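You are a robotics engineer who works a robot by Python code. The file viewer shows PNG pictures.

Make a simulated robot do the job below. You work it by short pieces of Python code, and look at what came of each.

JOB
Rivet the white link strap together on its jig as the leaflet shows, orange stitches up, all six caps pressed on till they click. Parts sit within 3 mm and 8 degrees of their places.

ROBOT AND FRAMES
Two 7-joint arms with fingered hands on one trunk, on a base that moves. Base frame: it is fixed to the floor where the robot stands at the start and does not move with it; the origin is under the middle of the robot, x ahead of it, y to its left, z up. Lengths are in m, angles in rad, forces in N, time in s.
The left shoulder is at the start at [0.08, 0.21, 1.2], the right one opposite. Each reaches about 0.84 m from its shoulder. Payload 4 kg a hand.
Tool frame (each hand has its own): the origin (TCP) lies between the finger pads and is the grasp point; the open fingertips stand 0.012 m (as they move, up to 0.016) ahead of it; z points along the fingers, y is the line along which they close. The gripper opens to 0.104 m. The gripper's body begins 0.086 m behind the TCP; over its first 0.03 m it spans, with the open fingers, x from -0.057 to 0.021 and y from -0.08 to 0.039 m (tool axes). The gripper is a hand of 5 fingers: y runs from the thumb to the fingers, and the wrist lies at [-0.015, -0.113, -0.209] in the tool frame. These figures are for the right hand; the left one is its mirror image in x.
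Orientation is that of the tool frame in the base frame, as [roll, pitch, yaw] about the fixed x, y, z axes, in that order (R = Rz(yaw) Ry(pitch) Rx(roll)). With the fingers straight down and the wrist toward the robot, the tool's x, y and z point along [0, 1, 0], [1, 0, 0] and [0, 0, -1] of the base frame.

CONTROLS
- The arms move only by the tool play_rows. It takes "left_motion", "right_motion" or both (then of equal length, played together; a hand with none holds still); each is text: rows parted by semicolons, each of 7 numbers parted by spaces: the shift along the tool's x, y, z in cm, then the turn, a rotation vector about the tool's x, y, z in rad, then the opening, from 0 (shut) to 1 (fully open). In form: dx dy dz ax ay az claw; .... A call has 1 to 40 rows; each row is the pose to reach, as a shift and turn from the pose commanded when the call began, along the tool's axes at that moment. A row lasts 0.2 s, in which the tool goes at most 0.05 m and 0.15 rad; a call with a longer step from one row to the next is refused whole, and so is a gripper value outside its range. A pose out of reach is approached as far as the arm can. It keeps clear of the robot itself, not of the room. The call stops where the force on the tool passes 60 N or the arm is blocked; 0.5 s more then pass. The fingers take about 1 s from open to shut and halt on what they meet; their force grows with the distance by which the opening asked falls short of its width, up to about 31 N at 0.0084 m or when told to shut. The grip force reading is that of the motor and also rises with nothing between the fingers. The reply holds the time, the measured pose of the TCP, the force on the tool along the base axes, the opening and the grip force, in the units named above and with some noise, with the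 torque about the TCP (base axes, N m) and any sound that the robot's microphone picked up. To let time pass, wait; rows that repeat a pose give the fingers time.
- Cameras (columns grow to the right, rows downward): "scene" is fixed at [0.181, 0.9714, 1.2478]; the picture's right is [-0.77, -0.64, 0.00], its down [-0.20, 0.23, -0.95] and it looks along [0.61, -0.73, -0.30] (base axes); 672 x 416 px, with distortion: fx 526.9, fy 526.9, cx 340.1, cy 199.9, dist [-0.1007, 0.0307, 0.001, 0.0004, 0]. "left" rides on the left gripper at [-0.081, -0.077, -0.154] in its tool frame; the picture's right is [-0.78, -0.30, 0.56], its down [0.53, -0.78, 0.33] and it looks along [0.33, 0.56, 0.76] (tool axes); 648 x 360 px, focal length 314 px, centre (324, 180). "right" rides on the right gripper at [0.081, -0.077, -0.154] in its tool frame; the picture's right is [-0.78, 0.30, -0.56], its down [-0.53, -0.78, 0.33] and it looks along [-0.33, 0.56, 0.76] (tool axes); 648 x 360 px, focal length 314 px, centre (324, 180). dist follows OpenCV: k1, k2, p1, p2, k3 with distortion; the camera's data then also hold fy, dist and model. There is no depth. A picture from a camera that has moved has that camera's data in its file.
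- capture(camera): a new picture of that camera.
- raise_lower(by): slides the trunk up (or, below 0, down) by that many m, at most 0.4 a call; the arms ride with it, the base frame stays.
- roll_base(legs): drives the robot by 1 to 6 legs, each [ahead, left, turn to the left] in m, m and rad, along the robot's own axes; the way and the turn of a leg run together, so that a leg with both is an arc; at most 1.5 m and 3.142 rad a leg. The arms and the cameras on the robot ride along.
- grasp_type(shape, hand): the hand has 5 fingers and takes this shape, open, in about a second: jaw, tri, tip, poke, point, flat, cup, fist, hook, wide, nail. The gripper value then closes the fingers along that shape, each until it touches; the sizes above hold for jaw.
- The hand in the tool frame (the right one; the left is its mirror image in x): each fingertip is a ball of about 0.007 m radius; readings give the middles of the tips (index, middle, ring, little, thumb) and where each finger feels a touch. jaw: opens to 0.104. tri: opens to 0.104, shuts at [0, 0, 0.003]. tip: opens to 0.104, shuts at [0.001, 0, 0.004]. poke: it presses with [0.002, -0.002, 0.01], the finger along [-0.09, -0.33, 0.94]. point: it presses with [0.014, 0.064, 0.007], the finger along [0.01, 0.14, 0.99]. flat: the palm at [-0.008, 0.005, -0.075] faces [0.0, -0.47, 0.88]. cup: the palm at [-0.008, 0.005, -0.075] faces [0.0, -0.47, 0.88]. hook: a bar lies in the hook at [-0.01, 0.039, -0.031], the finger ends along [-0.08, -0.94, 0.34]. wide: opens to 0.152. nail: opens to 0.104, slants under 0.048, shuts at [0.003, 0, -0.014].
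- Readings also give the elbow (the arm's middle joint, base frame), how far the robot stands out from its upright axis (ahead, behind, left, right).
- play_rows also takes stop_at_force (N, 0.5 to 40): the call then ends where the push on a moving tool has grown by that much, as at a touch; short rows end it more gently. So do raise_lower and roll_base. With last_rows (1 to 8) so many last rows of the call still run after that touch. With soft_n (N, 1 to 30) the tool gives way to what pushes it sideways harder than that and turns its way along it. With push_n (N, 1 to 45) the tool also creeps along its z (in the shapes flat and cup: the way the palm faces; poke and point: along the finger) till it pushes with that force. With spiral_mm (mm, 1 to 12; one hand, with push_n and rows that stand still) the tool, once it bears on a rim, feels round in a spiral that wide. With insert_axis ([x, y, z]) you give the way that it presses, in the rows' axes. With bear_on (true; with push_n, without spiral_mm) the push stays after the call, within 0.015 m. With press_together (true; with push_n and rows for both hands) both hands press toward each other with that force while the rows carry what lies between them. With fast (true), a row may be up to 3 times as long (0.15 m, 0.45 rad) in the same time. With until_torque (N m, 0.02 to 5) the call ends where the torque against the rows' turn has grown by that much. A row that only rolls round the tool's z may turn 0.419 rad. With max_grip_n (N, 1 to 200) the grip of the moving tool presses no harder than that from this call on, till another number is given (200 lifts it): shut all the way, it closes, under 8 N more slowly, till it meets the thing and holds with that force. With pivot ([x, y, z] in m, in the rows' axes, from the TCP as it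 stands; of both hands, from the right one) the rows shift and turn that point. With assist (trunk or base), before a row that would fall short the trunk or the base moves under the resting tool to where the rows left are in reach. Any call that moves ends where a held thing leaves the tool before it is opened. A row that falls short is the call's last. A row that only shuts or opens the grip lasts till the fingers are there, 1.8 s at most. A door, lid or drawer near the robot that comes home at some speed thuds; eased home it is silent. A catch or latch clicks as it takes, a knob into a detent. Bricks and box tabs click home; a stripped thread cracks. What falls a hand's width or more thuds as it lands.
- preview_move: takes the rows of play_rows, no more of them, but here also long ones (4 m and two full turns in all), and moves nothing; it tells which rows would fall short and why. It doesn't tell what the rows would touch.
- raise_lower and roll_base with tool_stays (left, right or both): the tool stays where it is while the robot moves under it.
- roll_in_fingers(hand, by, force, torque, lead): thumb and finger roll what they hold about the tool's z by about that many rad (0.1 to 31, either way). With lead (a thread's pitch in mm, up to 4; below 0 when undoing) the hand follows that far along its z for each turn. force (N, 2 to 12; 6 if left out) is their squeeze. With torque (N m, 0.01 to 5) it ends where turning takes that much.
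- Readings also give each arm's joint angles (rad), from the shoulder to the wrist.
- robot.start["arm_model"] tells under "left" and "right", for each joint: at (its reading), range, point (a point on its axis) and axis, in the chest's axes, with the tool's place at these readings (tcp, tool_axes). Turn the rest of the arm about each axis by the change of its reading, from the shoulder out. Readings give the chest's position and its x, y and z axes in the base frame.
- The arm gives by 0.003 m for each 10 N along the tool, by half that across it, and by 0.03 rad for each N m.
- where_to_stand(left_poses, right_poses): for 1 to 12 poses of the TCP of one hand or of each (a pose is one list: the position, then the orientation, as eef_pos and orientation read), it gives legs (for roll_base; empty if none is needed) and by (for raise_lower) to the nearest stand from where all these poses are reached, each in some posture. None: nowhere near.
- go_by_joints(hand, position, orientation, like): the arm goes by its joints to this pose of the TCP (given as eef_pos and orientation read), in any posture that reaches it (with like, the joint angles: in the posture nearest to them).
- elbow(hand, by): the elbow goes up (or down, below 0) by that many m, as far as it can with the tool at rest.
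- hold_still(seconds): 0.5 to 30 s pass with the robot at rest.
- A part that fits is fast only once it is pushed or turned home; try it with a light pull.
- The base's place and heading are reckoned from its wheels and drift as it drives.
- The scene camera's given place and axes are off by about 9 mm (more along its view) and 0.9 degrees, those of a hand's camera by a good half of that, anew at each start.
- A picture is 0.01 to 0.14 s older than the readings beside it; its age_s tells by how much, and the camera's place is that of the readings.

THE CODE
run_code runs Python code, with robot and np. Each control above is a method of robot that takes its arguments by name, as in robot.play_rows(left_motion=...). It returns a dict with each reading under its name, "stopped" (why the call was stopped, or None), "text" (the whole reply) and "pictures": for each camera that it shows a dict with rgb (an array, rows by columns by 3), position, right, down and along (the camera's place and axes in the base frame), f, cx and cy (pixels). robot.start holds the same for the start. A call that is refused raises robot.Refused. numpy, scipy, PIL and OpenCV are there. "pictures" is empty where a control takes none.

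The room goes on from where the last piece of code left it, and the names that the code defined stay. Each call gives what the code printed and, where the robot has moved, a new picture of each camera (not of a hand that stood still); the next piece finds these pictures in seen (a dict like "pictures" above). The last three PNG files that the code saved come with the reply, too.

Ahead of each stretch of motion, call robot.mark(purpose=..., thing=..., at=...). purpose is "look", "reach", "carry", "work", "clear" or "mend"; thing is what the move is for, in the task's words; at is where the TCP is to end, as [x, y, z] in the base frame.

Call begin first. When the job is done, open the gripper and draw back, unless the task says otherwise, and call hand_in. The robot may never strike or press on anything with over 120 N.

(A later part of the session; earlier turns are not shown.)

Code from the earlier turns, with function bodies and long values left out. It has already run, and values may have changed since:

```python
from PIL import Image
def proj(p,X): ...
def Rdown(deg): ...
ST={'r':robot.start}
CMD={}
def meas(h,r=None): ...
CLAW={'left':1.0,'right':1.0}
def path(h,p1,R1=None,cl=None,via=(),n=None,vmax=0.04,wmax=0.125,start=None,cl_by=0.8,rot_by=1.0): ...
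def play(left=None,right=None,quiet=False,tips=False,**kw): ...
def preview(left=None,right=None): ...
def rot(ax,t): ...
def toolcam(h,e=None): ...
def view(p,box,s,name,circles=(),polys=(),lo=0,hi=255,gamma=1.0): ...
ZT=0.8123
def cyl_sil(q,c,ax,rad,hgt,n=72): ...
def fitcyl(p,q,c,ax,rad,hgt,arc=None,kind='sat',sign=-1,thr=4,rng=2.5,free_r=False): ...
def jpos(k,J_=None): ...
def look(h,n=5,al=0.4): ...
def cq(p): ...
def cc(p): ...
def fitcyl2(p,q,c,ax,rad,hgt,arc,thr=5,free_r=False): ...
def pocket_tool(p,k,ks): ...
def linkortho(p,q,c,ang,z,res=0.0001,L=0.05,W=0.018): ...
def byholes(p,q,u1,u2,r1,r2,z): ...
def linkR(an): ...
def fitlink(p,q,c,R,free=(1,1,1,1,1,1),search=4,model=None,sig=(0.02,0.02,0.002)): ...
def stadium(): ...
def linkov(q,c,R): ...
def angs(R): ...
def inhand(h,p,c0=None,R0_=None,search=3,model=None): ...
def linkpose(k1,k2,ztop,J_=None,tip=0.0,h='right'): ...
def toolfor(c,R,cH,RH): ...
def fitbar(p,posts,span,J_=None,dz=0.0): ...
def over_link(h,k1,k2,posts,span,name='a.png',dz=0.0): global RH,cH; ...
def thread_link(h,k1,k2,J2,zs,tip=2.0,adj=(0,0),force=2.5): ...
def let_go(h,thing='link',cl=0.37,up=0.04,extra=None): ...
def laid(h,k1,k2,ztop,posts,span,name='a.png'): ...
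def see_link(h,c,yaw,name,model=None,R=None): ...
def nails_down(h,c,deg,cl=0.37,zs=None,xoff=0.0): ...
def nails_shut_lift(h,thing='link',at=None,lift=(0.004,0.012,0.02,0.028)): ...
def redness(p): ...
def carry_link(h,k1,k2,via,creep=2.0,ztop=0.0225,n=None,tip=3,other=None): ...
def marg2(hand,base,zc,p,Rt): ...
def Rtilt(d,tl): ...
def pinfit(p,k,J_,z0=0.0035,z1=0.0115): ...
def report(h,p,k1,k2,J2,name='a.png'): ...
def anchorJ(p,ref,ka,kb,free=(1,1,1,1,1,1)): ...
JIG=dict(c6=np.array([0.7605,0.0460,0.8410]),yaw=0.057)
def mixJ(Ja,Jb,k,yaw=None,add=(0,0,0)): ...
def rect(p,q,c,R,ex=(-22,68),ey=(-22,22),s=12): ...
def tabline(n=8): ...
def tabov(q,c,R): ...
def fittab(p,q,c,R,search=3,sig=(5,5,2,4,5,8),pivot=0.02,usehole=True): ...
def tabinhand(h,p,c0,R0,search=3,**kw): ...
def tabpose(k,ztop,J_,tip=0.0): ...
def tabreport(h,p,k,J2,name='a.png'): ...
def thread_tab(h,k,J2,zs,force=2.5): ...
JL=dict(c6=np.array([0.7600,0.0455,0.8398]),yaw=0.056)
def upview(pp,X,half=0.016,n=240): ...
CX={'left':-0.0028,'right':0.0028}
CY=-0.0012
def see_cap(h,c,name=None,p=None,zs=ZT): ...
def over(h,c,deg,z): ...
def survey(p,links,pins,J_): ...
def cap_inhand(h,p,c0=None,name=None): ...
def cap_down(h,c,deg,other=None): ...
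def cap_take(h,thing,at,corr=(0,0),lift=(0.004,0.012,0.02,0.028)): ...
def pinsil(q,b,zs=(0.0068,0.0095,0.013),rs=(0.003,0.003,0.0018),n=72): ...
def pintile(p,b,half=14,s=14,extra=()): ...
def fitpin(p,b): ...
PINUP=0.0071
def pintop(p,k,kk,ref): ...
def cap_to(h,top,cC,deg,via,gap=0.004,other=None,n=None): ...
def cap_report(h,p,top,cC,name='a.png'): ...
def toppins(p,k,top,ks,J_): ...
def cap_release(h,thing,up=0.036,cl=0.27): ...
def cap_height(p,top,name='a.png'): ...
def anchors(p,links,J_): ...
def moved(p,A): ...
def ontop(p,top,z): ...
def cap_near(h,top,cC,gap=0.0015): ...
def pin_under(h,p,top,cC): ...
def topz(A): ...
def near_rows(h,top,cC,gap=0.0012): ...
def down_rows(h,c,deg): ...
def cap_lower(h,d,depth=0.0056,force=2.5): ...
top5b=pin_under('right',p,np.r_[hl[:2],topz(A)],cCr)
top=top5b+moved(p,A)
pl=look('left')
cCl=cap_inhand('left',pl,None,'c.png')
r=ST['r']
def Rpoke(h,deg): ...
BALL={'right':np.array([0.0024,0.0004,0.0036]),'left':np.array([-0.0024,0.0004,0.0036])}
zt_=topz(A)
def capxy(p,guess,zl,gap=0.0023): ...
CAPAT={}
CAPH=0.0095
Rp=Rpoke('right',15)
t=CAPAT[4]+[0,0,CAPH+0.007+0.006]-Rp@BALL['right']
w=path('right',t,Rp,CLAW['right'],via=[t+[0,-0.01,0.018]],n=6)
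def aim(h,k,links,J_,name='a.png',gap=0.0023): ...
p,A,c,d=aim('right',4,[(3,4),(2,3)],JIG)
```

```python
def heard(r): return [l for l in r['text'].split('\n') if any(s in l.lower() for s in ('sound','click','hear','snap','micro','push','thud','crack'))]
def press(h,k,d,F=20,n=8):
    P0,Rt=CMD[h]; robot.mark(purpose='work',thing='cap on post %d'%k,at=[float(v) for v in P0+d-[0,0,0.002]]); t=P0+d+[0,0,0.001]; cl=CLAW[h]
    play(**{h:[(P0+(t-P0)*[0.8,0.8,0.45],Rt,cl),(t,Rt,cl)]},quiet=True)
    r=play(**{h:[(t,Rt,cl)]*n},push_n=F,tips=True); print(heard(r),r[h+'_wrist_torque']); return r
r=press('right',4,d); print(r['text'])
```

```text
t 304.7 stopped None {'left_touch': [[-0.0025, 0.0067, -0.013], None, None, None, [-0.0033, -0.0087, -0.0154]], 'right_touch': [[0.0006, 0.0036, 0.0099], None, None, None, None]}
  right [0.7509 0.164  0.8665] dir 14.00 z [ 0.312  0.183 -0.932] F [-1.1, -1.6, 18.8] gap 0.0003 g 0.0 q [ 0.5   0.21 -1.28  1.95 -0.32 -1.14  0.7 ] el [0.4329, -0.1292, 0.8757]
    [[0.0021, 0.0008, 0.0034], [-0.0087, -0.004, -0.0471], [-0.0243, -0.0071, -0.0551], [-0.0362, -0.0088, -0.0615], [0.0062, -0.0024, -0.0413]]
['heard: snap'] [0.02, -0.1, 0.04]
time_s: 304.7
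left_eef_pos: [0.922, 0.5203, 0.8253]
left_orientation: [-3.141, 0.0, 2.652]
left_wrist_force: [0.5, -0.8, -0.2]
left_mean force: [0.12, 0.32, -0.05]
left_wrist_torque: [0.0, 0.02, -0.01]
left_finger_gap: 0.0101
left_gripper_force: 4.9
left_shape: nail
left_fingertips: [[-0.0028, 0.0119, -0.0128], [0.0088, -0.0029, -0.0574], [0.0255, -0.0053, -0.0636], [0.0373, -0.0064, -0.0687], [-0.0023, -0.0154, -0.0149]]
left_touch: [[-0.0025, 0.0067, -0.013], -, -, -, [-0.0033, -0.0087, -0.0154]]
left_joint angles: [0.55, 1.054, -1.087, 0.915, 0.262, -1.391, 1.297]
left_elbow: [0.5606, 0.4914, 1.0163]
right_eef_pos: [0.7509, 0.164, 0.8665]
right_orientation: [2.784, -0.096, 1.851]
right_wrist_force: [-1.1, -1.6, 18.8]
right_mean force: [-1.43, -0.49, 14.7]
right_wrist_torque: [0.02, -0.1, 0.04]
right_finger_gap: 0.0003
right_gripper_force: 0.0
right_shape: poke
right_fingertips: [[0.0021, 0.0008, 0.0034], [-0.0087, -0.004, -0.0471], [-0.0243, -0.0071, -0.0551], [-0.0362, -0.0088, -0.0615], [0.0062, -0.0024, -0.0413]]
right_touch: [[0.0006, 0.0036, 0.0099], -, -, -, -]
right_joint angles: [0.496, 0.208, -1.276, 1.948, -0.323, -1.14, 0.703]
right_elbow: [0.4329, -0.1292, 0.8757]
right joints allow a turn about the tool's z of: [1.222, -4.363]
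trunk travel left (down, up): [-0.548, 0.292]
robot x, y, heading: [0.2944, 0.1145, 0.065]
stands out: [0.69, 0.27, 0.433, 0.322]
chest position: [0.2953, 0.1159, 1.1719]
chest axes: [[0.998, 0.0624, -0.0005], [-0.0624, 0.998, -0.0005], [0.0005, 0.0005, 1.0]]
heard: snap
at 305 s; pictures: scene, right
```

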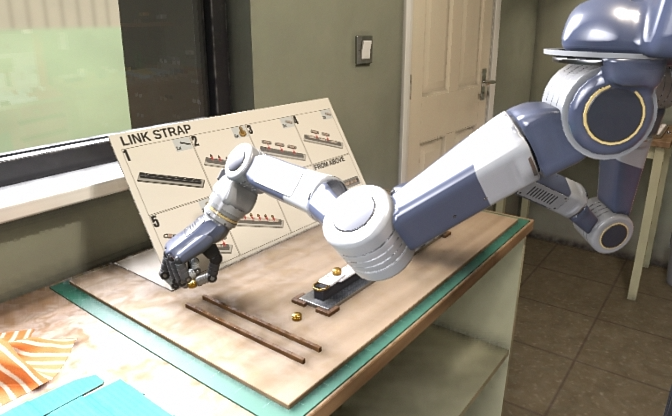

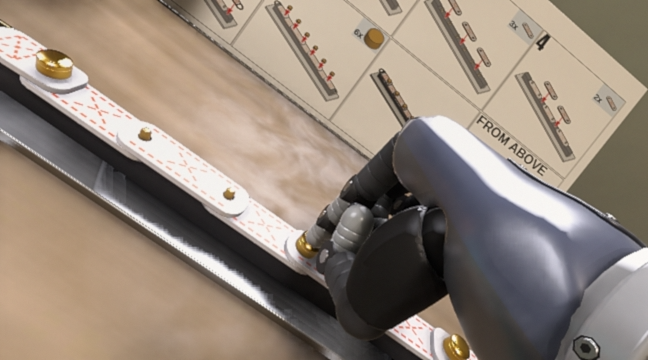

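```python
def hop(h,k_from,k_to,Rp,c_from,other=None,extra=0.004):
    P0,Ra=CMD[h]; u=np.array([-np.sin(0.057),np.cos(0.057),0]); t=c_from+(k_from-k_to)*0.06*u+[0,0,CAPH+0.007+0.006+extra]-Rp@BALL[h]
    robot.mark(purpose='reach',thing='cap on post %d'%k_to,at=[float(v) for v in t])
    w=path(h,t,Ra,CLAW[h],via=[P0+[0,0,0.035],t+[0,0,0.015]],n=6); kw={h:w+w[-1:]}; kw.update(other or {}); r=play(**kw); print('off its aim (mm)',((meas(h)[0]-t)*1000).round(1)); CMD[h]=meas(h); return r
hop('right',4,5,Rp,c)
p,A,c,d=aim('right',5,[(4,5),(3,4)],JIG)
h4=A[(4,5)][0]+A[(4,5)][1]@[0.03,0,0]; _=cap_height(p,np.r_[h4[:2],A[(4,5)][0][2]+PINUP],'b.png')
```

```text
t 306.4 stopped None {'left_touch': [[-0.0017, 0.0067, -0.0146], None, None, None, [-0.0036, -0.0089, -0.0153]]}
  right [0.7546 0.1023 0.8699] dir 13.97 z [ 0.295  0.177 -0.939] F [1.0, -0.3, 0.1] gap 0.0003 g 0.0 q [ 0.78 -0.05 -1.2   2.06 -0.17 -1.06  0.23] el [0.3574, -0.0858, 0.8719]
off its aim (mm) [-0.7 -0.6 -9. ]
link (4, 5) [0.7553 0.1357 0.8484] yaw 92.22 pitch 0.15 roll 0.79 (28, 0.03918848346589243)
link (3, 4) [0.7519 0.1948 0.8448] yaw 93.65 pitch 0.60 roll 0.68 (23, 0.08418270662198779)
cap [0.756  0.1059 0.8506] (59, 0.1879310205391923)
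hole [0.7565 0.1057 0.8483] cap top from fingertip (mm) [0.5 0.7 0.2]
cap: gap under it 0.80 mm, sideways -0.23 mm (72, 0.2033464743905999)
at 306 s; pictures: scene, right, a.png, b.png
```

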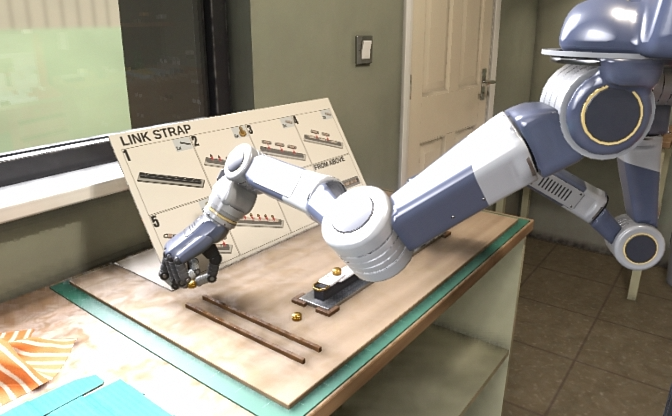

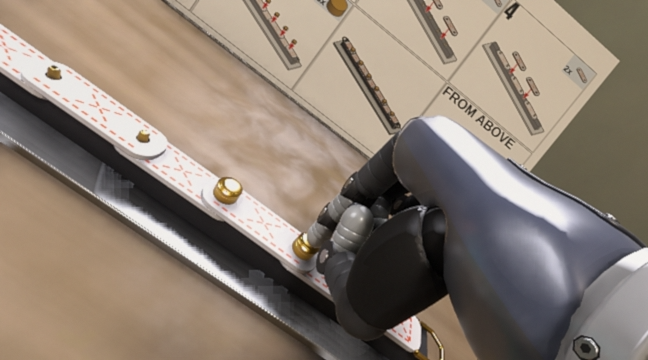

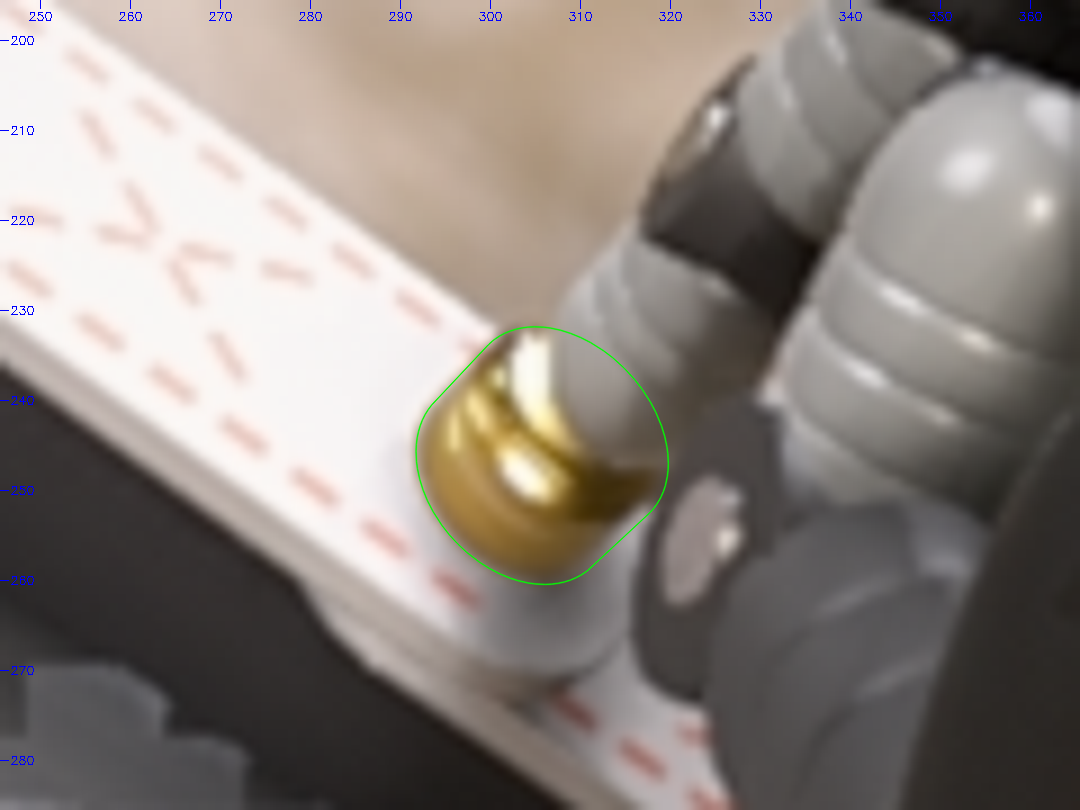

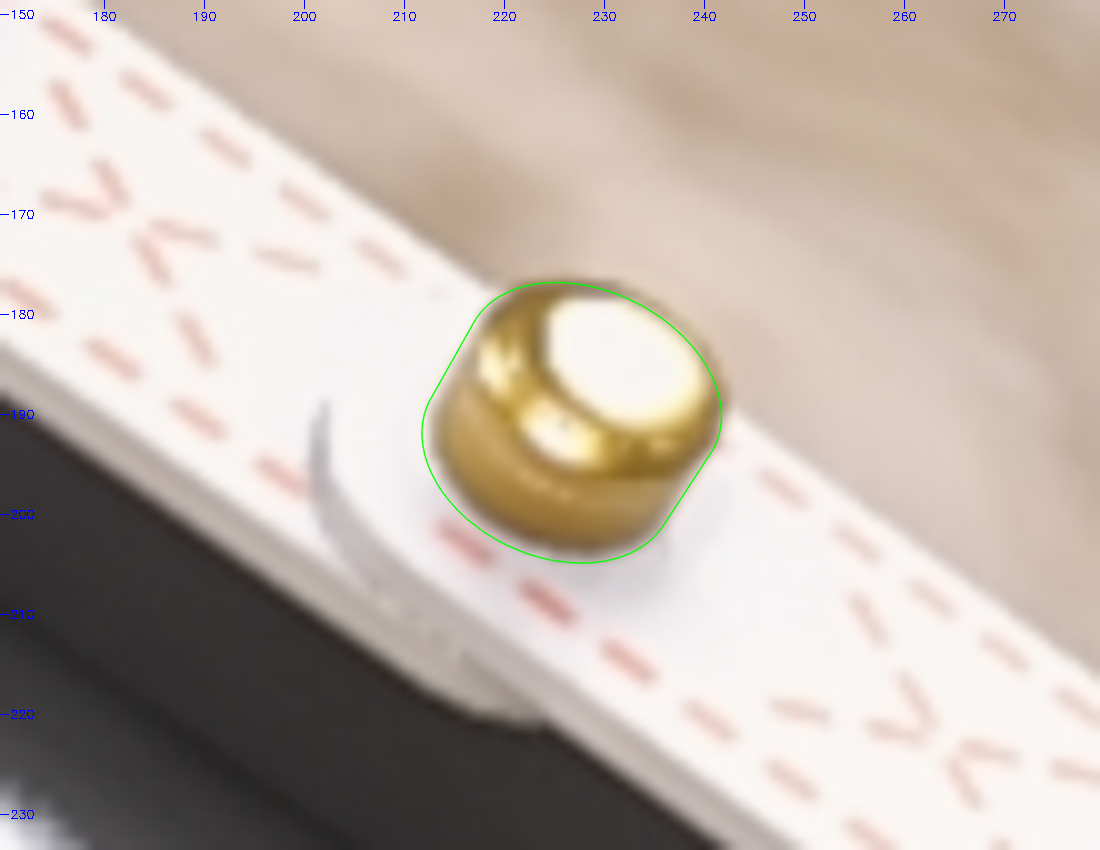

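```python
P0,Rt=CMD['right']; robot.mark(purpose='work',thing='cap on post 5',at=[float(v) for v in P0-[0,0,0.003]])
r=play(right=[(P0+[0.0003,0.0005,0],Rt,CLAW['right'])]*8,push_n=20,tips=True); print(heard(r))
```

```text
t 308.5 stopped None {'left_touch': [[-0.0028, 0.0072, -0.0122], None, None, None, [-0.003, -0.0089, -0.0148]], 'right_touch': [[0.0012, 0.002, 0.0103], None, None, None, None]}
  right [0.7557 0.1036 0.8664] dir 13.91 z [ 0.315  0.181 -0.932] F [2.1, 0.0, 19.6] gap 0.0003 g 0.2 q [ 0.78 -0.1  -1.17  2.05 -0.17 -1.    0.18] el [0.3451, -0.0783, 0.8739]
    [[0.0023, 0.0006, 0.0012], [-0.0087, -0.004, -0.0471], [-0.0243, -0.0071, -0.0551], [-0.0362, -0.0088, -0.0615], [0.0062, -0.0024, -0.0413]]
['heard: snap']
at 309 s; pictures: scene, right
```

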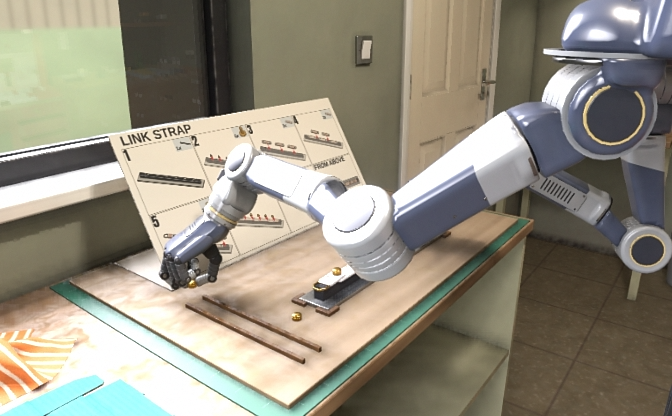

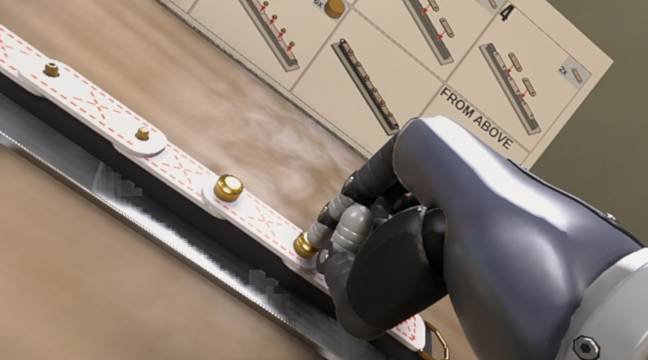

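```python
top2=np.array([0.7465,0.2845,0.8542]); Rl=Rdown(-20); t=top2+[0,0,0.0105]-Rl@cCl
wl=path('left',t,Rl,0.0,via=[[0.905,0.50,0.89],t+[0.04,0.04,0.045],t+[0,0,0.03]],rot_by=0.9); print(len(wl),preview(left=wl))
hop('right',5,6,Rp,c,other={'left':wl+wl[-1:]},extra=0.008)
p,A,c,d=aim('right',6,[(5,6),(4,5)],JIG,gap=0.003)
pl=look('left'); cCl=cap_inhand('left',pl,cCl); Al=anchors(pl,[(2,3),(3,4)],JL); hl=Al[(2,3)][0]+Al[(2,3)][1]@[0.03,0,0]; print('hole',hl)
top2b=pin_under('left',pl,np.r_[hl[:2],topz(Al)],cCl); dl=cap_report('left',pl,top2b,cCl,'b.png')
```

```text
18 every row is in reach
left fingertips at the last pose, as now bent (base frame): [[0.759, 0.281, 0.871], [0.749, 0.296, 0.914], [0.753, 0.313, 0.921], [0.756, 0.325, 0.926], [0.734, 0.29, 0.872]]
t 313.2 stopped None {'left_touch': [[-0.0029, 0.0067, -0.014], None, None, None, [-0.003, -0.009, -0.0148]]}
  left [0.7486 0.2865 0.8566] dir -19.64 z [-0.003 -0.007 -1.   ] F [0.2, -0.7, -0.3] gap 0.0105 g 5.3 q [ 1.05  0.78 -1.49  1.95  0.63 -1.28  0.34] el [0.4366, 0.5274, 0.9601]
  right [0.7578 0.0424 0.8732] dir 14.05 z [ 0.295  0.176 -0.939] F [0.8, 1.1, 0.3] gap 0.0003 g 0.1 q [ 0.87 -0.16 -0.98  2.13  0.08 -1.07 -0.13] el [0.3386, -0.0551, 0.8803]
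off its aim (mm) [ -0.9  -0.6 -11. ]
link (5, 6) [0.7586 0.0764 0.8444] yaw 92.91 pitch -0.31 roll 0.75 (24, 0.08873920587156192)
link (4, 5) [0.7548 0.1365 0.848 ] yaw 93.11 pitch 0.34 roll 0.64 (28, 0.08007056541495672)
cap [0.7589 0.046  0.8509] (64, 0.24770594978620597)
hole [0.7602 0.0464 0.8445] cap top from fingertip (mm) [ 0.4  0.4 -2.8]
cap in tool mm [-3.6  -2.24 -7.2 ] [-3.64 -2.15 -7.2 ] (55, 0.4169932760057137) (56, 0.29429329698174256)
link (2, 3) [0.7482 0.2545 0.847 ] yaw 93.23 pitch 0.32 roll 0.12 (29, 0.03351007960165475)
link (3, 4) [0.7521 0.1957 0.8431] yaw 93.26 pitch 0.11 roll 0.46 (24, 0.06783270487156301)
hole [0.7465 0.2845 0.8472]
pin [0.7461 0.2847 0.8539] 35 0.2
pin top from cap bottom (base mm) [ -0.09   0.45 -10.08]
at 313 s; pictures: scene, right, left, a.png, b.png
```

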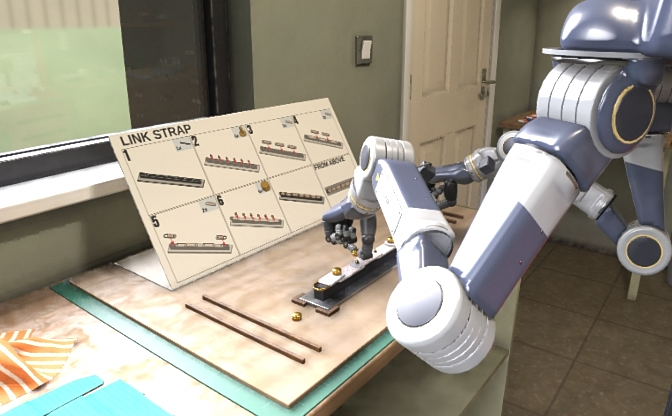

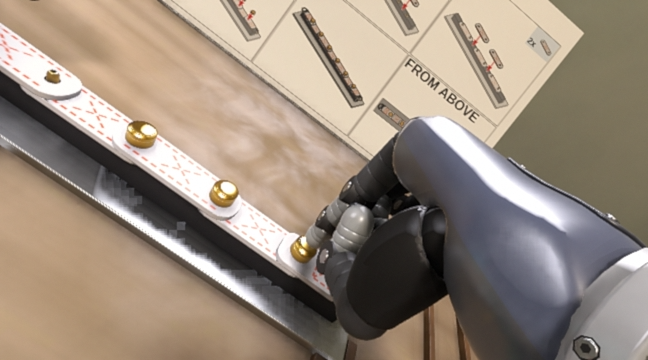

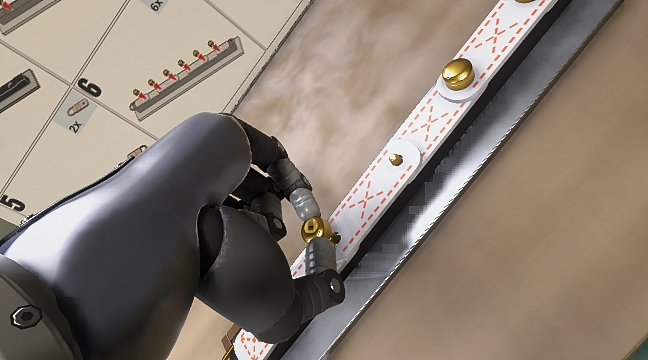

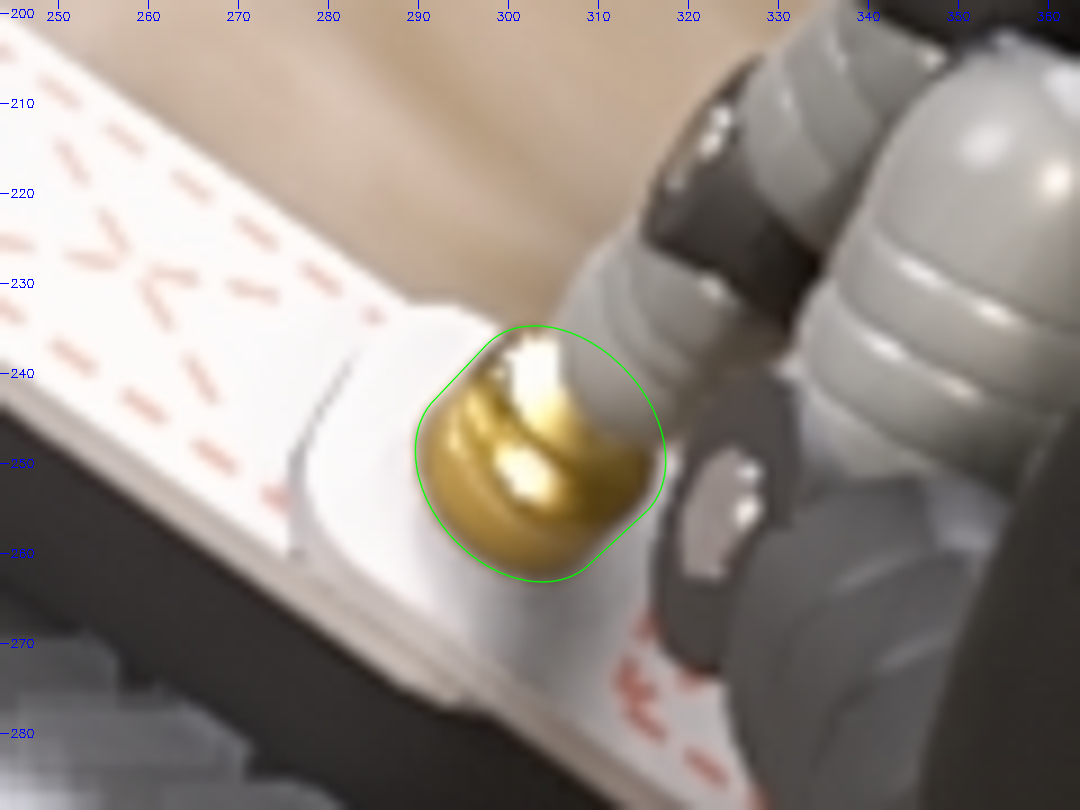

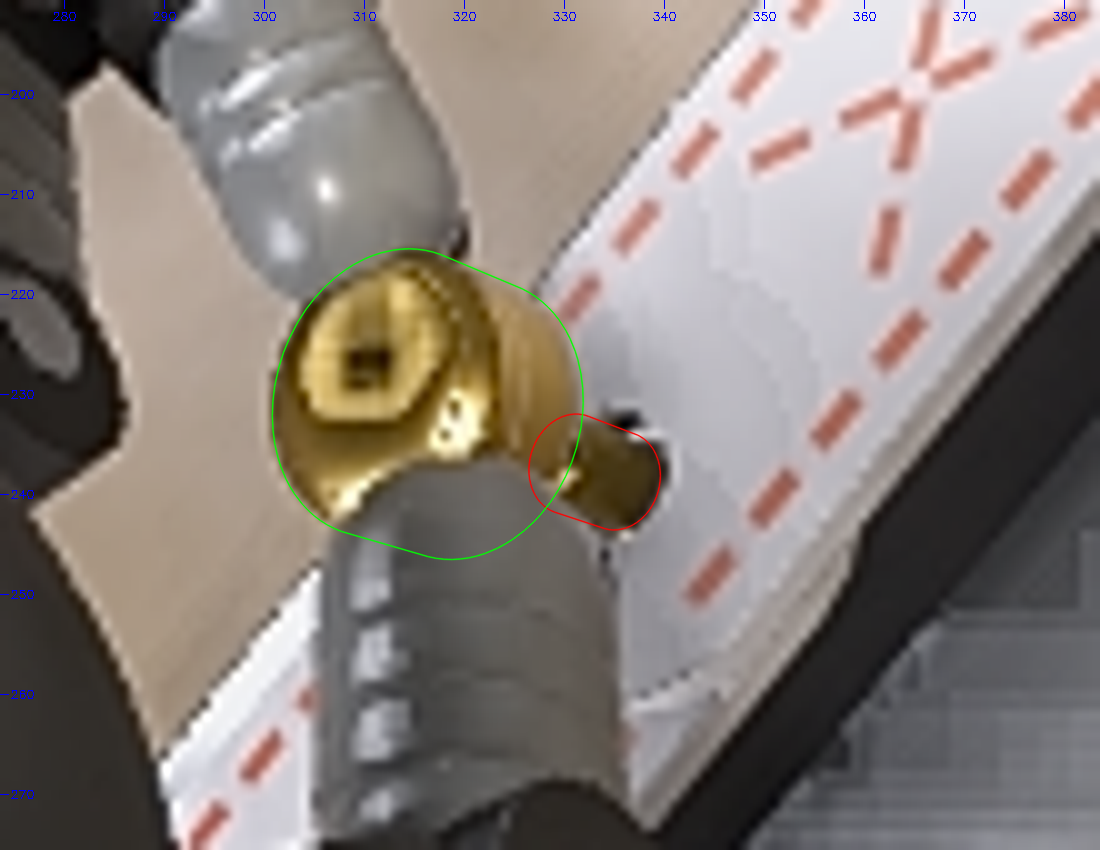

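```python
P0,Rt=CMD['right']; robot.mark(purpose='work',thing='cap on post 6',at=[float(v) for v in P0-[0,0,0.006]])
r=play(right=[(P0+[0.0005,0.0004,-0.001],Rt,CLAW['right'])]*8,push_n=20,tips=True); print(heard(r))
```

```text
t 315.1 stopped None {'left_touch': [[-0.0031, 0.0071, -0.0142], None, None, None, [-0.0025, -0.009, -0.0147]], 'right_touch': [[-0.0004, 0.0046, 0.0094], None, None, None, None]}
  right [0.7578 0.0421 0.8655] dir 13.85 z [ 0.314  0.178 -0.932] F [-0.7, -0.9, 17.4] gap 0.0003 g 0.1 q [ 0.86 -0.21 -0.94  2.11  0.09 -1.01 -0.19] el [0.3262, -0.0464, 0.8836]
    [[0.002, 0.0011, 0.0039], [-0.0087, -0.004, -0.0471], [-0.0243, -0.0071, -0.0551], [-0.0362, -0.0088, -0.0615], [0.0062, -0.0024, -0.0413]]
['heard: snap']
at 315 s; pictures: scene, right
```

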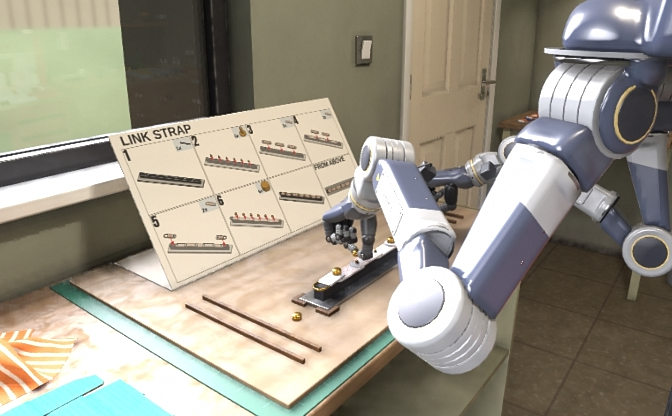

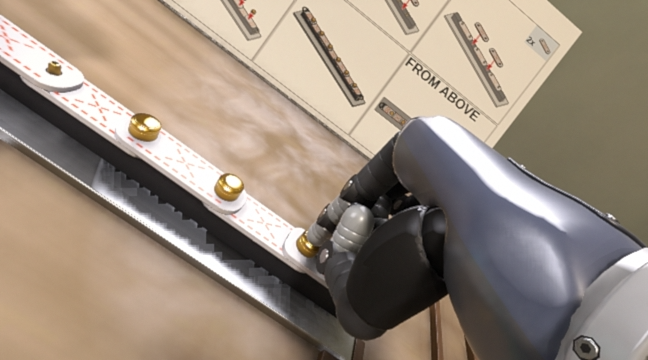

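```python
tr_=np.array([0.70,-0.06,0.98]); wr=path('right',tr_,Rdown(10),CLAW['right'],via=[CMD['right'][0]+[0,0,0.07]],n=8)
cCl=np.array([-0.0035,-0.0019,-0.0072])
wl=[(CMD['left'][0],CMD['left'][1],0.0)]*3+near_rows('left',top2b,cCl,gap=0.0015)
robot.mark(purpose='carry',thing='cap for post 2',at=[float(v) for v in wl[-1][0]-[0,0,0.006]])
play(left=wl,right=wr); CMD['right']=meas('right')
pl=look('left'); c2_=cap_inhand('left',pl,cCl); top=top2b+moved(pl,Al); d=cap_report('left',pl,top,cCl)
```

```text
step [-0.41  0.44 -8.58]
t 317.7 stopped None {'left_touch': [[-0.0033, 0.0057, -0.0134], None, None, None, [-0.0027, -0.0095, -0.0137]]}
  left [0.7488 0.2901 0.8487] dir -19.64 z [ 0.001 -0.    -1.   ] F [0.4, 0.7, 0.1] gap 0.0104 g 5.3 q [ 1.08  0.76 -1.52  1.95  0.61 -1.25  0.32] el [0.4312, 0.5249, 0.9566]
  right [ 0.7032 -0.0574  0.9696] dir 10.32 z [-0.02  -0.005 -1.   ] F [-0.1, 0.1, 0.8] gap 0.0003 g 0.1 q [ 0.8   0.64 -0.8   2.3   0.53 -2.01  0.35] el [0.5018, -0.2103, 0.9197]
cap in tool mm [-3.43 -2.53 -7.2 ] [-3.39 -2.28 -7.2 ] (54, 0.3939326404073345) (54, 0.26954965008981036)
anchors moved [[0.26, -0.41, -0.39], [0.32, -0.4, -0.09]]
pin top from cap bottom (base mm) [ 0.34 -1.14 -1.43]
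at 318 s; pictures: scene, right, left, a.png
```

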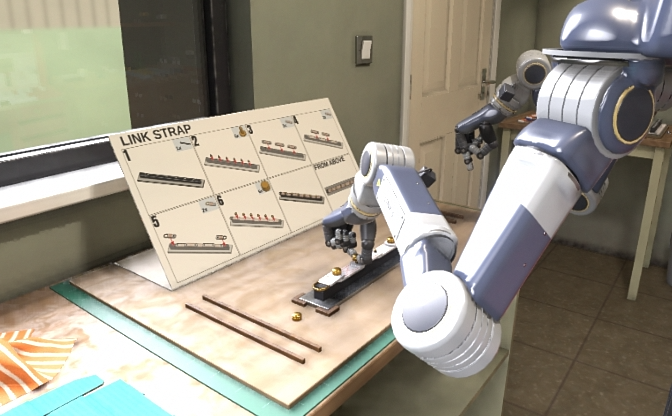

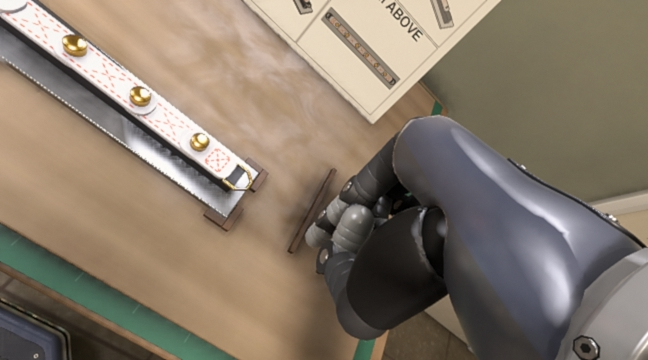

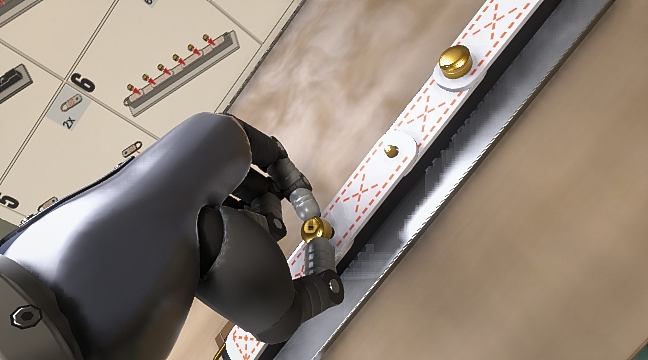

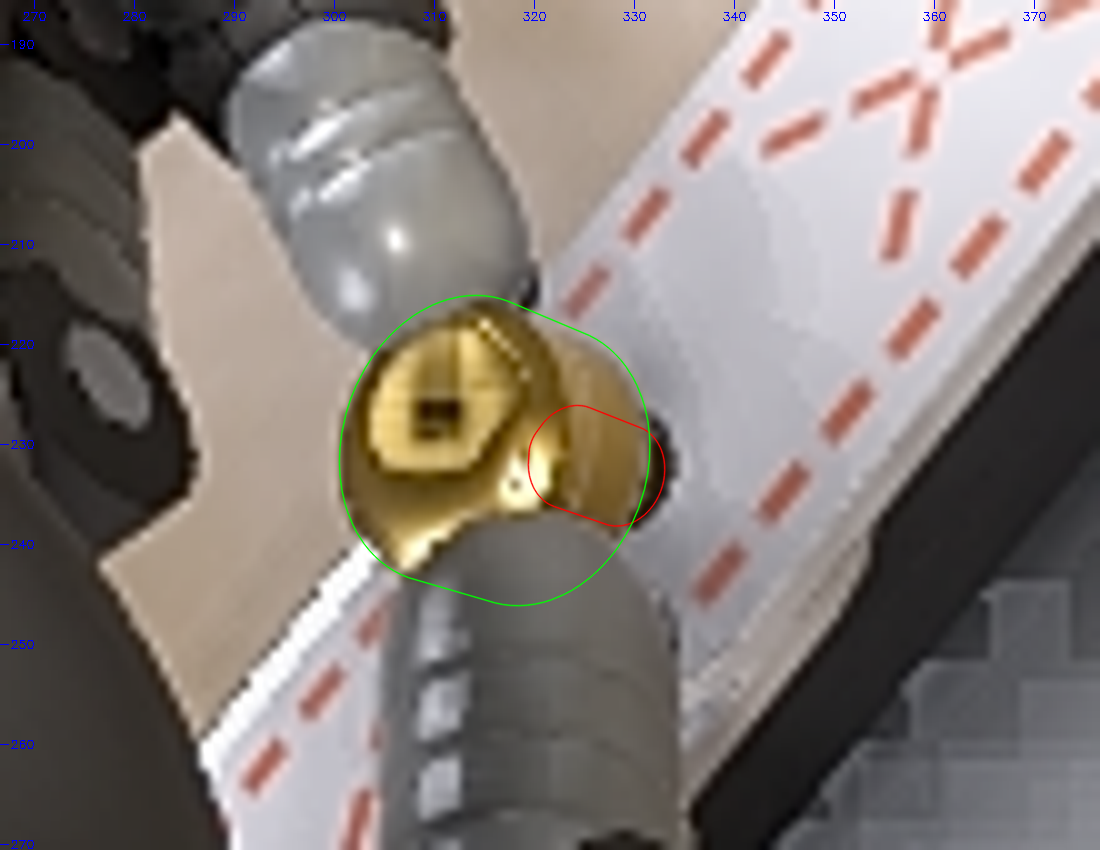

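```python
r=cap_lower('left',np.array([0.0003,-0.0012,-0.0014]))
pl=look('left'); c2_=cap_inhand('left',pl,cCl); top=top2b+moved(pl,Al); d=cap_report('left',pl,top,c2_)
```

```text
t 319.3 stopped None {'left_touch': [[-0.0025, 0.0062, -0.0125], None, None, None, [-0.0033, -0.0091, -0.0132]]}
  left [0.7509 0.285  0.8423] dir -19.64 z [ 0.002 -0.001 -1.   ] F [-0.3, 0.1, 2.1] gap 0.0107 g 5.8 q [ 1.07  0.75 -1.53  1.93  0.59 -1.24  0.32] el [0.4326, 0.5229, 0.9511]
    [[-0.0025, 0.0112, -0.014], [0.0088, -0.0029, -0.0574], [0.0255, -0.0053, -0.0636], [0.0373, -0.0064, -0.0687], [-0.0018, -0.0146, -0.0146]]
went down 7.0 of 7.0 mm
cap in tool mm [-2.68 -2.13 -7.2 ] [-2.79 -1.89 -7.2 ] (57, 0.29955989761457524) (57, 0.1876950080235873)
anchors moved [[0.38, -0.29, -1.03], [0.1, -0.35, -0.8]]
pin top from cap bottom (base mm) [-0.84  0.03  4.37]
at 319 s; pictures: scene, left, a.png
```

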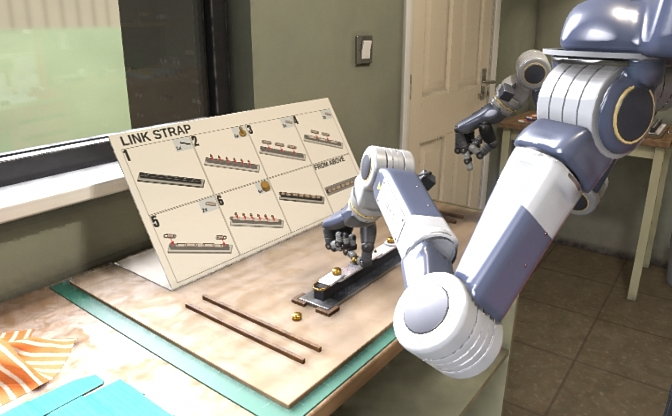

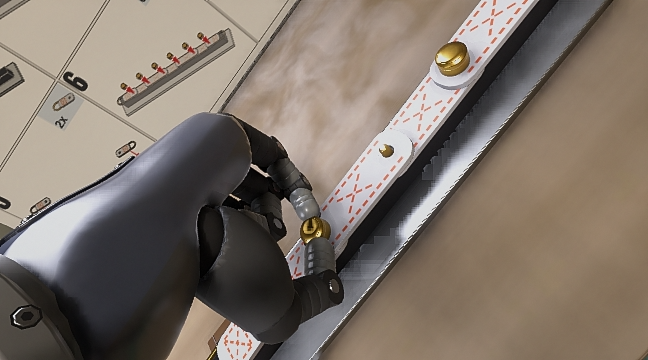

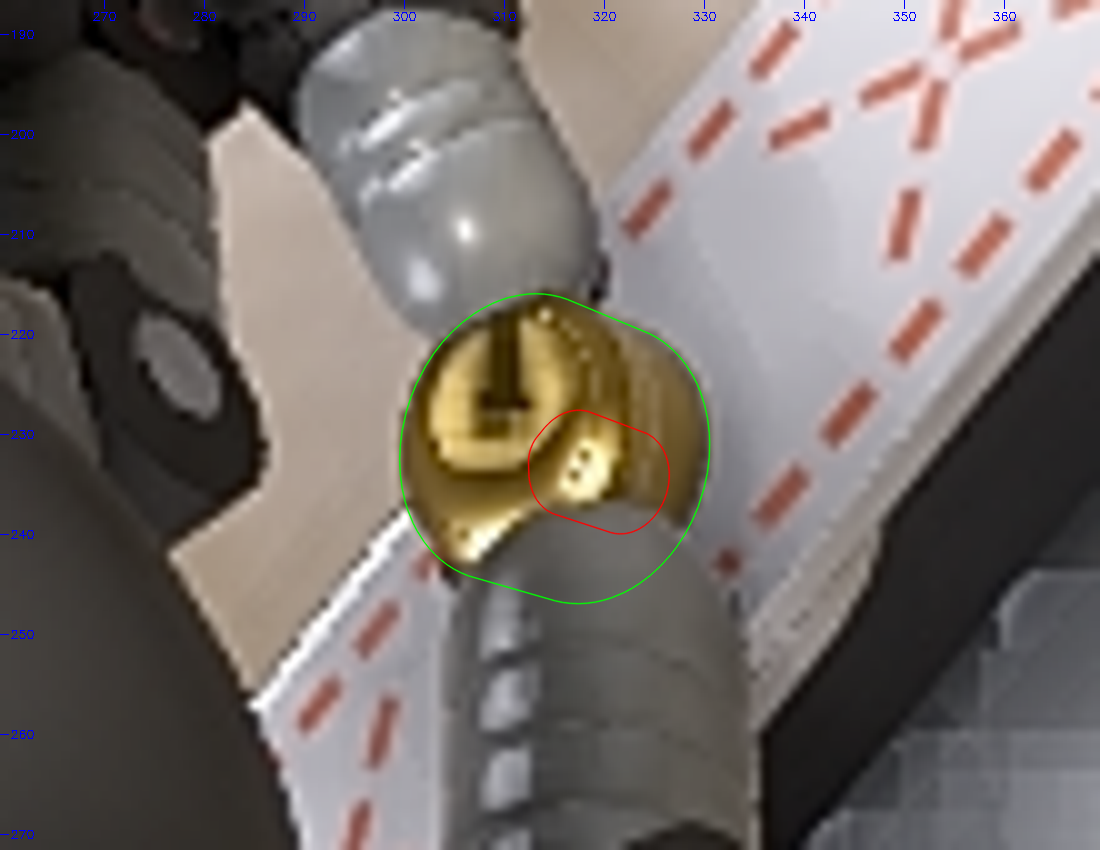

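```python
cap_release('left','cap on post 2')
pl=look('left'); top=top2b+moved(pl,Al); c=cap_height(pl,top); pC2=pl
cL1=np.array([0.7365,0.4532,ZT]); tl_,Rl=over('left',cL1,0,0.843)
robot.mark(purpose='reach',thing='cap for post 3',at=[0.738,0.455,0.805])
wl=path('left',tl_,Rl,0.27,via=[[0.745,0.35,0.90],tl_+[0,0.005,0.055]])
print(np.array([x[0] for x in wl]).round(3))
play(left=wl+wl[-1:])
cL1,pl=see_cap('left',cL1,'b.png')
```

```text
t 321.5 stopped None {}
  left [0.7497 0.2858 0.8768] dir -19.58 z [ 0.001  0.002 -1.   ] F [0.2, -0.2, 0.1] gap 0.0279 g 0.1 q [ 1.02  0.83 -1.44  1.98  0.66 -1.33  0.37] el [0.4485, 0.5331, 0.9684]
anchors moved [[0.36, 0.75, 0.9], [0.58, -0.17, 1.13]]
cap: gap under it 3.55 mm, sideways -0.67 mm (72, 0.11172370219364167)
[[0.749 0.302 0.882]
 [0.747 0.329 0.888]
 [0.744 0.364 0.891]
 [0.742 0.401 0.889]
 [0.739 0.434 0.879]
 [0.738 0.454 0.86 ]
 [0.738 0.456 0.843]]
t 323.4 stopped None {}
  left [0.7367 0.4553 0.8444] dir -0.22 z [-0.005  0.006 -1.   ] F [0.1, -0.2, 0.2] gap 0.0279 g 0.0 q [ 1.49  0.76 -1.48  1.9   0.68 -1.23  0.18] el [0.3497, 0.5347, 0.9522]
left cap [0.7345 0.4521 0.8123] (72, 0.2884930216221959) [0.7344 0.4521 0.8123] (72, 0.21092324793614703)
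at 323 s; pictures: scene, left, a.png, b.png
```

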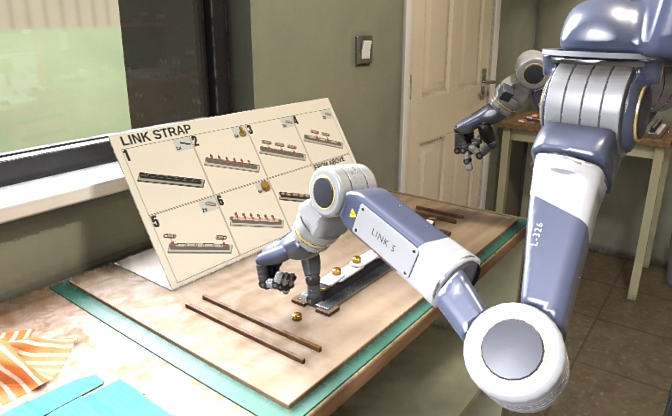

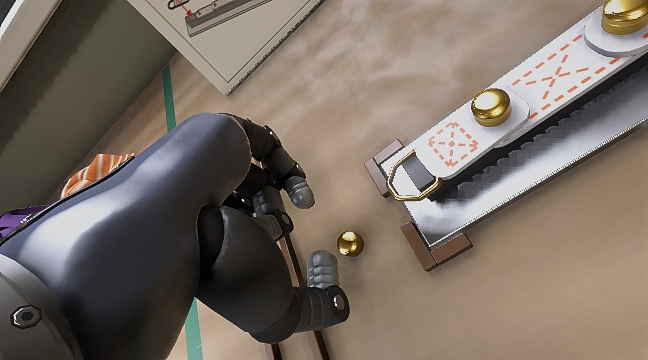

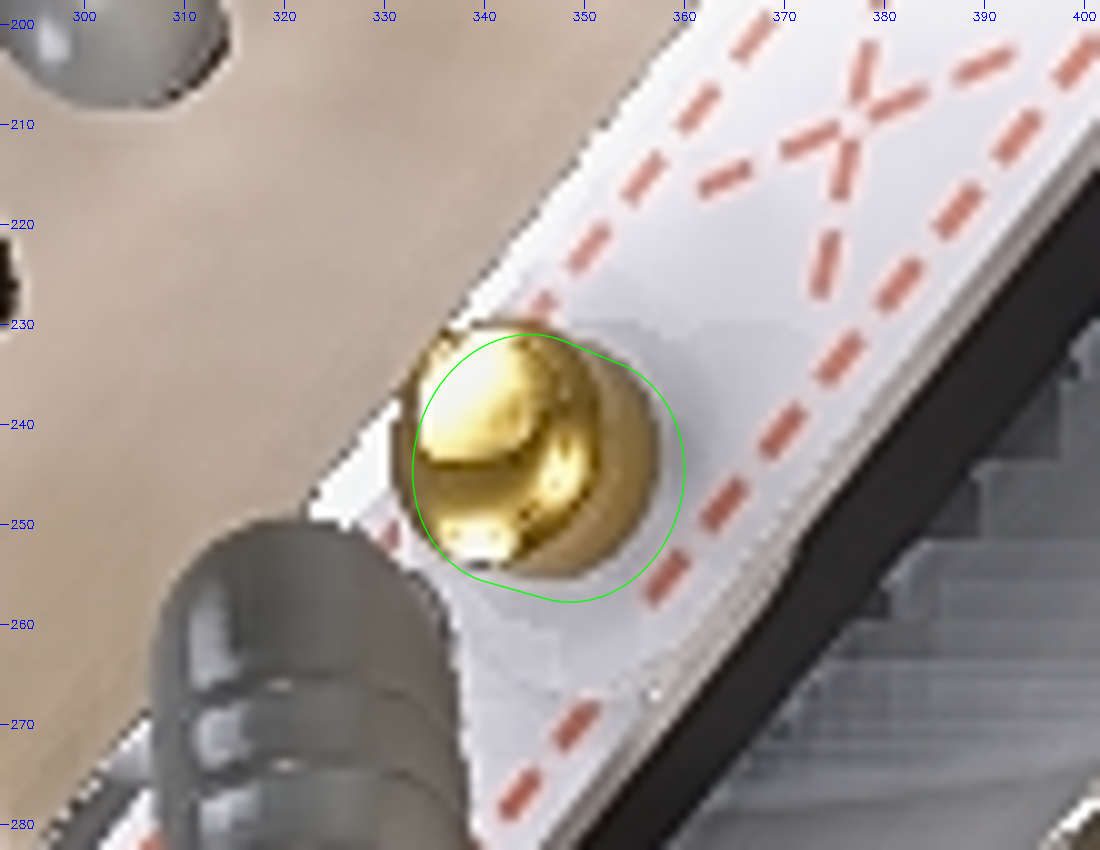

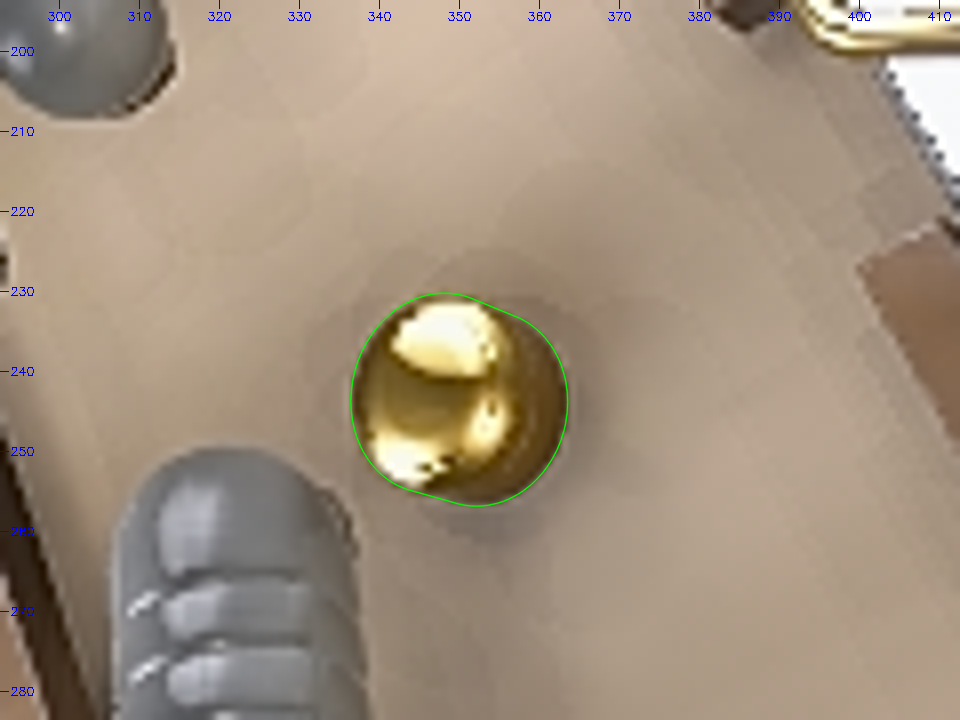

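```python
play(left=down_rows('left',cL1,0))
pl=look('left'); cl_=cap_inhand('left',pl,[CX['left'],CY,CMD['left'][0][2]-ZT])
corr=(cl_[0]-CX['left']-0.0000,cl_[1]-CY); print(corr)
if max(abs(corr[0]),abs(corr[1]))<0.003:
    ok=cap_take('left','cap for post 3',jpos(3)+[0,0,0.002],corr=(corr[0]*0.9,corr[1]*0.85),lift=(0.004,0.012,0.02))
    pl=look('left'); cCl=cap_inhand('left',pl,None,'a.png')
```

```text
t 324.5 stopped None {}
  left [0.7381 0.4551 0.8079] dir -0.33 z [ 0.001 -0.001 -1.   ] F [-0.5, -0.5, 0.2] gap 0.0279 g 0.1 q [ 1.54  0.68 -1.55  1.83  0.63 -1.14  0.12] el [0.3344, 0.5211, 0.9377]
cap in tool mm [-3.35 -3.69 -4.48] [-3.45 -3.7  -4.48] (71, 0.3487453898457842) (67, 0.314832067423574)
(np.float64(-0.0005997218174082545), np.float64(-0.00249827781466051))
t 325.9 stopped None {'left_touch': [[-0.0063, 0.0165, -0.0072], None, None, None, [-0.0018, -0.0223, -0.0067]]}
  left [0.7344 0.4561 0.8049] dir -0.39 z [ 0.003 -0.001 -1.   ] F [-0.7, 0.4, 3.7] gap 0.0282 g 0.0 q [ 1.56  0.67 -1.57  1.83  0.62 -1.13  0.12] el [0.3358, 0.5145, 0.9386]
t 327.0 stopped None {'left_touch': [[-0.0039, 0.0072, -0.0106], None, None, None, [-0.0024, -0.0106, -0.0132]]}
  left [0.7345 0.4556 0.8052] dir -0.39 z [ 0.003 -0.001 -1.   ] F [0.9, 0.1, 2.8] gap 0.0124 g 4.5 q [ 1.56  0.67 -1.57  1.83  0.62 -1.13  0.12] el [0.3318, 0.5128, 0.9371]
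    [[-0.0032, 0.0121, -0.0144], [0.0088, -0.0044, -0.0465], [0.025, -0.0069, -0.0563], [0.0377, -0.0083, -0.0625], [-0.0017, -0.015, -0.0152]]
t 328.0 stopped None {'left_touch': [[-0.0023, 0.0067, -0.0139], None, None, None, [-0.0019, -0.008, -0.0139]]}
  left [0.7364 0.4554 0.8244] dir -0.39 z [ 0.001 -0.001 -1.   ] F [-1.0, -0.3, -0.4] gap 0.0113 g 3.4 q [ 1.53  0.7  -1.52  1.87  0.65 -1.18  0.14] el [0.3356, 0.5202, 0.9411]
    [[-0.0032, 0.0121, -0.0144], [0.0074, -0.0021, -0.0541], [0.0251, -0.0062, -0.0615], [0.0361, -0.0068, -0.068], [-0.0033, -0.0149, -0.0147]]
Traceback (most recent call last):
  File "code178", line 6, in <module>
    pl=look('left'); cCl=cap_inhand('left',pl,None,'a.png')
                         ~~~~~~~~~~^^^^^^^^^^^^^^^^^^^^^^^^
  File "code143", line 16, in cap_inhand
    tq=toolcam(h); F=np.diag([1.,-1,-1]); q2=dict(tq)
  File "code13", line 9, in toolcam
    t,Rm=MOUNT[h]; q=dict(position=t,right=Rm[:,0],down=Rm[:,1],along=Rm[:,2],f=314.2,cx=324.,cy=180.); return corr(q,EC[h] if e is None else e)
                                                                                                               ~~~~^^^^^^^^^^^^^^^^^^^^^^^^^^^^^
TypeError: 'tuple' object is not callable
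at 328 s; pictures: scene, left
```

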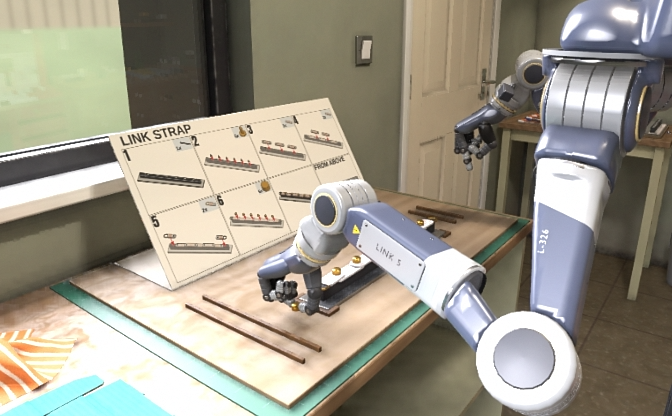

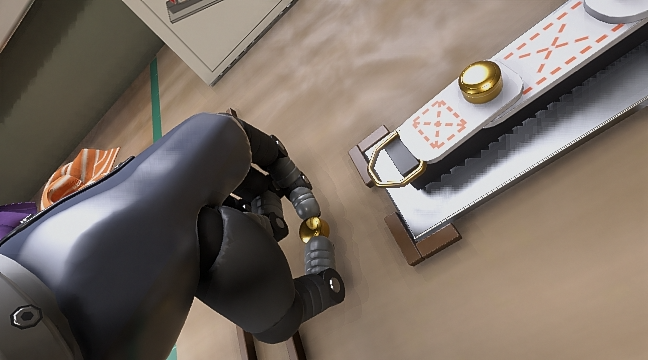

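```python
import linecache, ast
found=[]
for name,ent in list(linecache.cache.items()):
    if name.startswith('code') and len(ent)>2:
        src=''.join(ent[2])
        if 'def corr(' in src:
            for nd in ast.parse(src).body:
                if isinstance(nd,ast.FunctionDef) and nd.name=='corr': found.append((int(name[4:]),ast.get_source_segment(src,nd)))
found.sort(); print(found)
if found:
    exec(found[-1][1],globals()); cCl=cap_inhand('left',pl,None,'a.png')
```

```text
[(4, "def corr(p,e):\n    q=dict(p); R=camR(p); R2=R@Rot.from_rotvec(e[3:6]).as_matrix()\n    q['position']=np.array(p['position'])+R@e[:3]; q['right'],q['down'],q['along']=R2.T\n    return q")]
cap in tool mm [-2.15 -1.7  -7.2 ] [-2.15 -1.62 -7.2 ] (54, 0.20257230532927983) (60, 0.29996080901374195)
at 328 s; pictures: a.png
```

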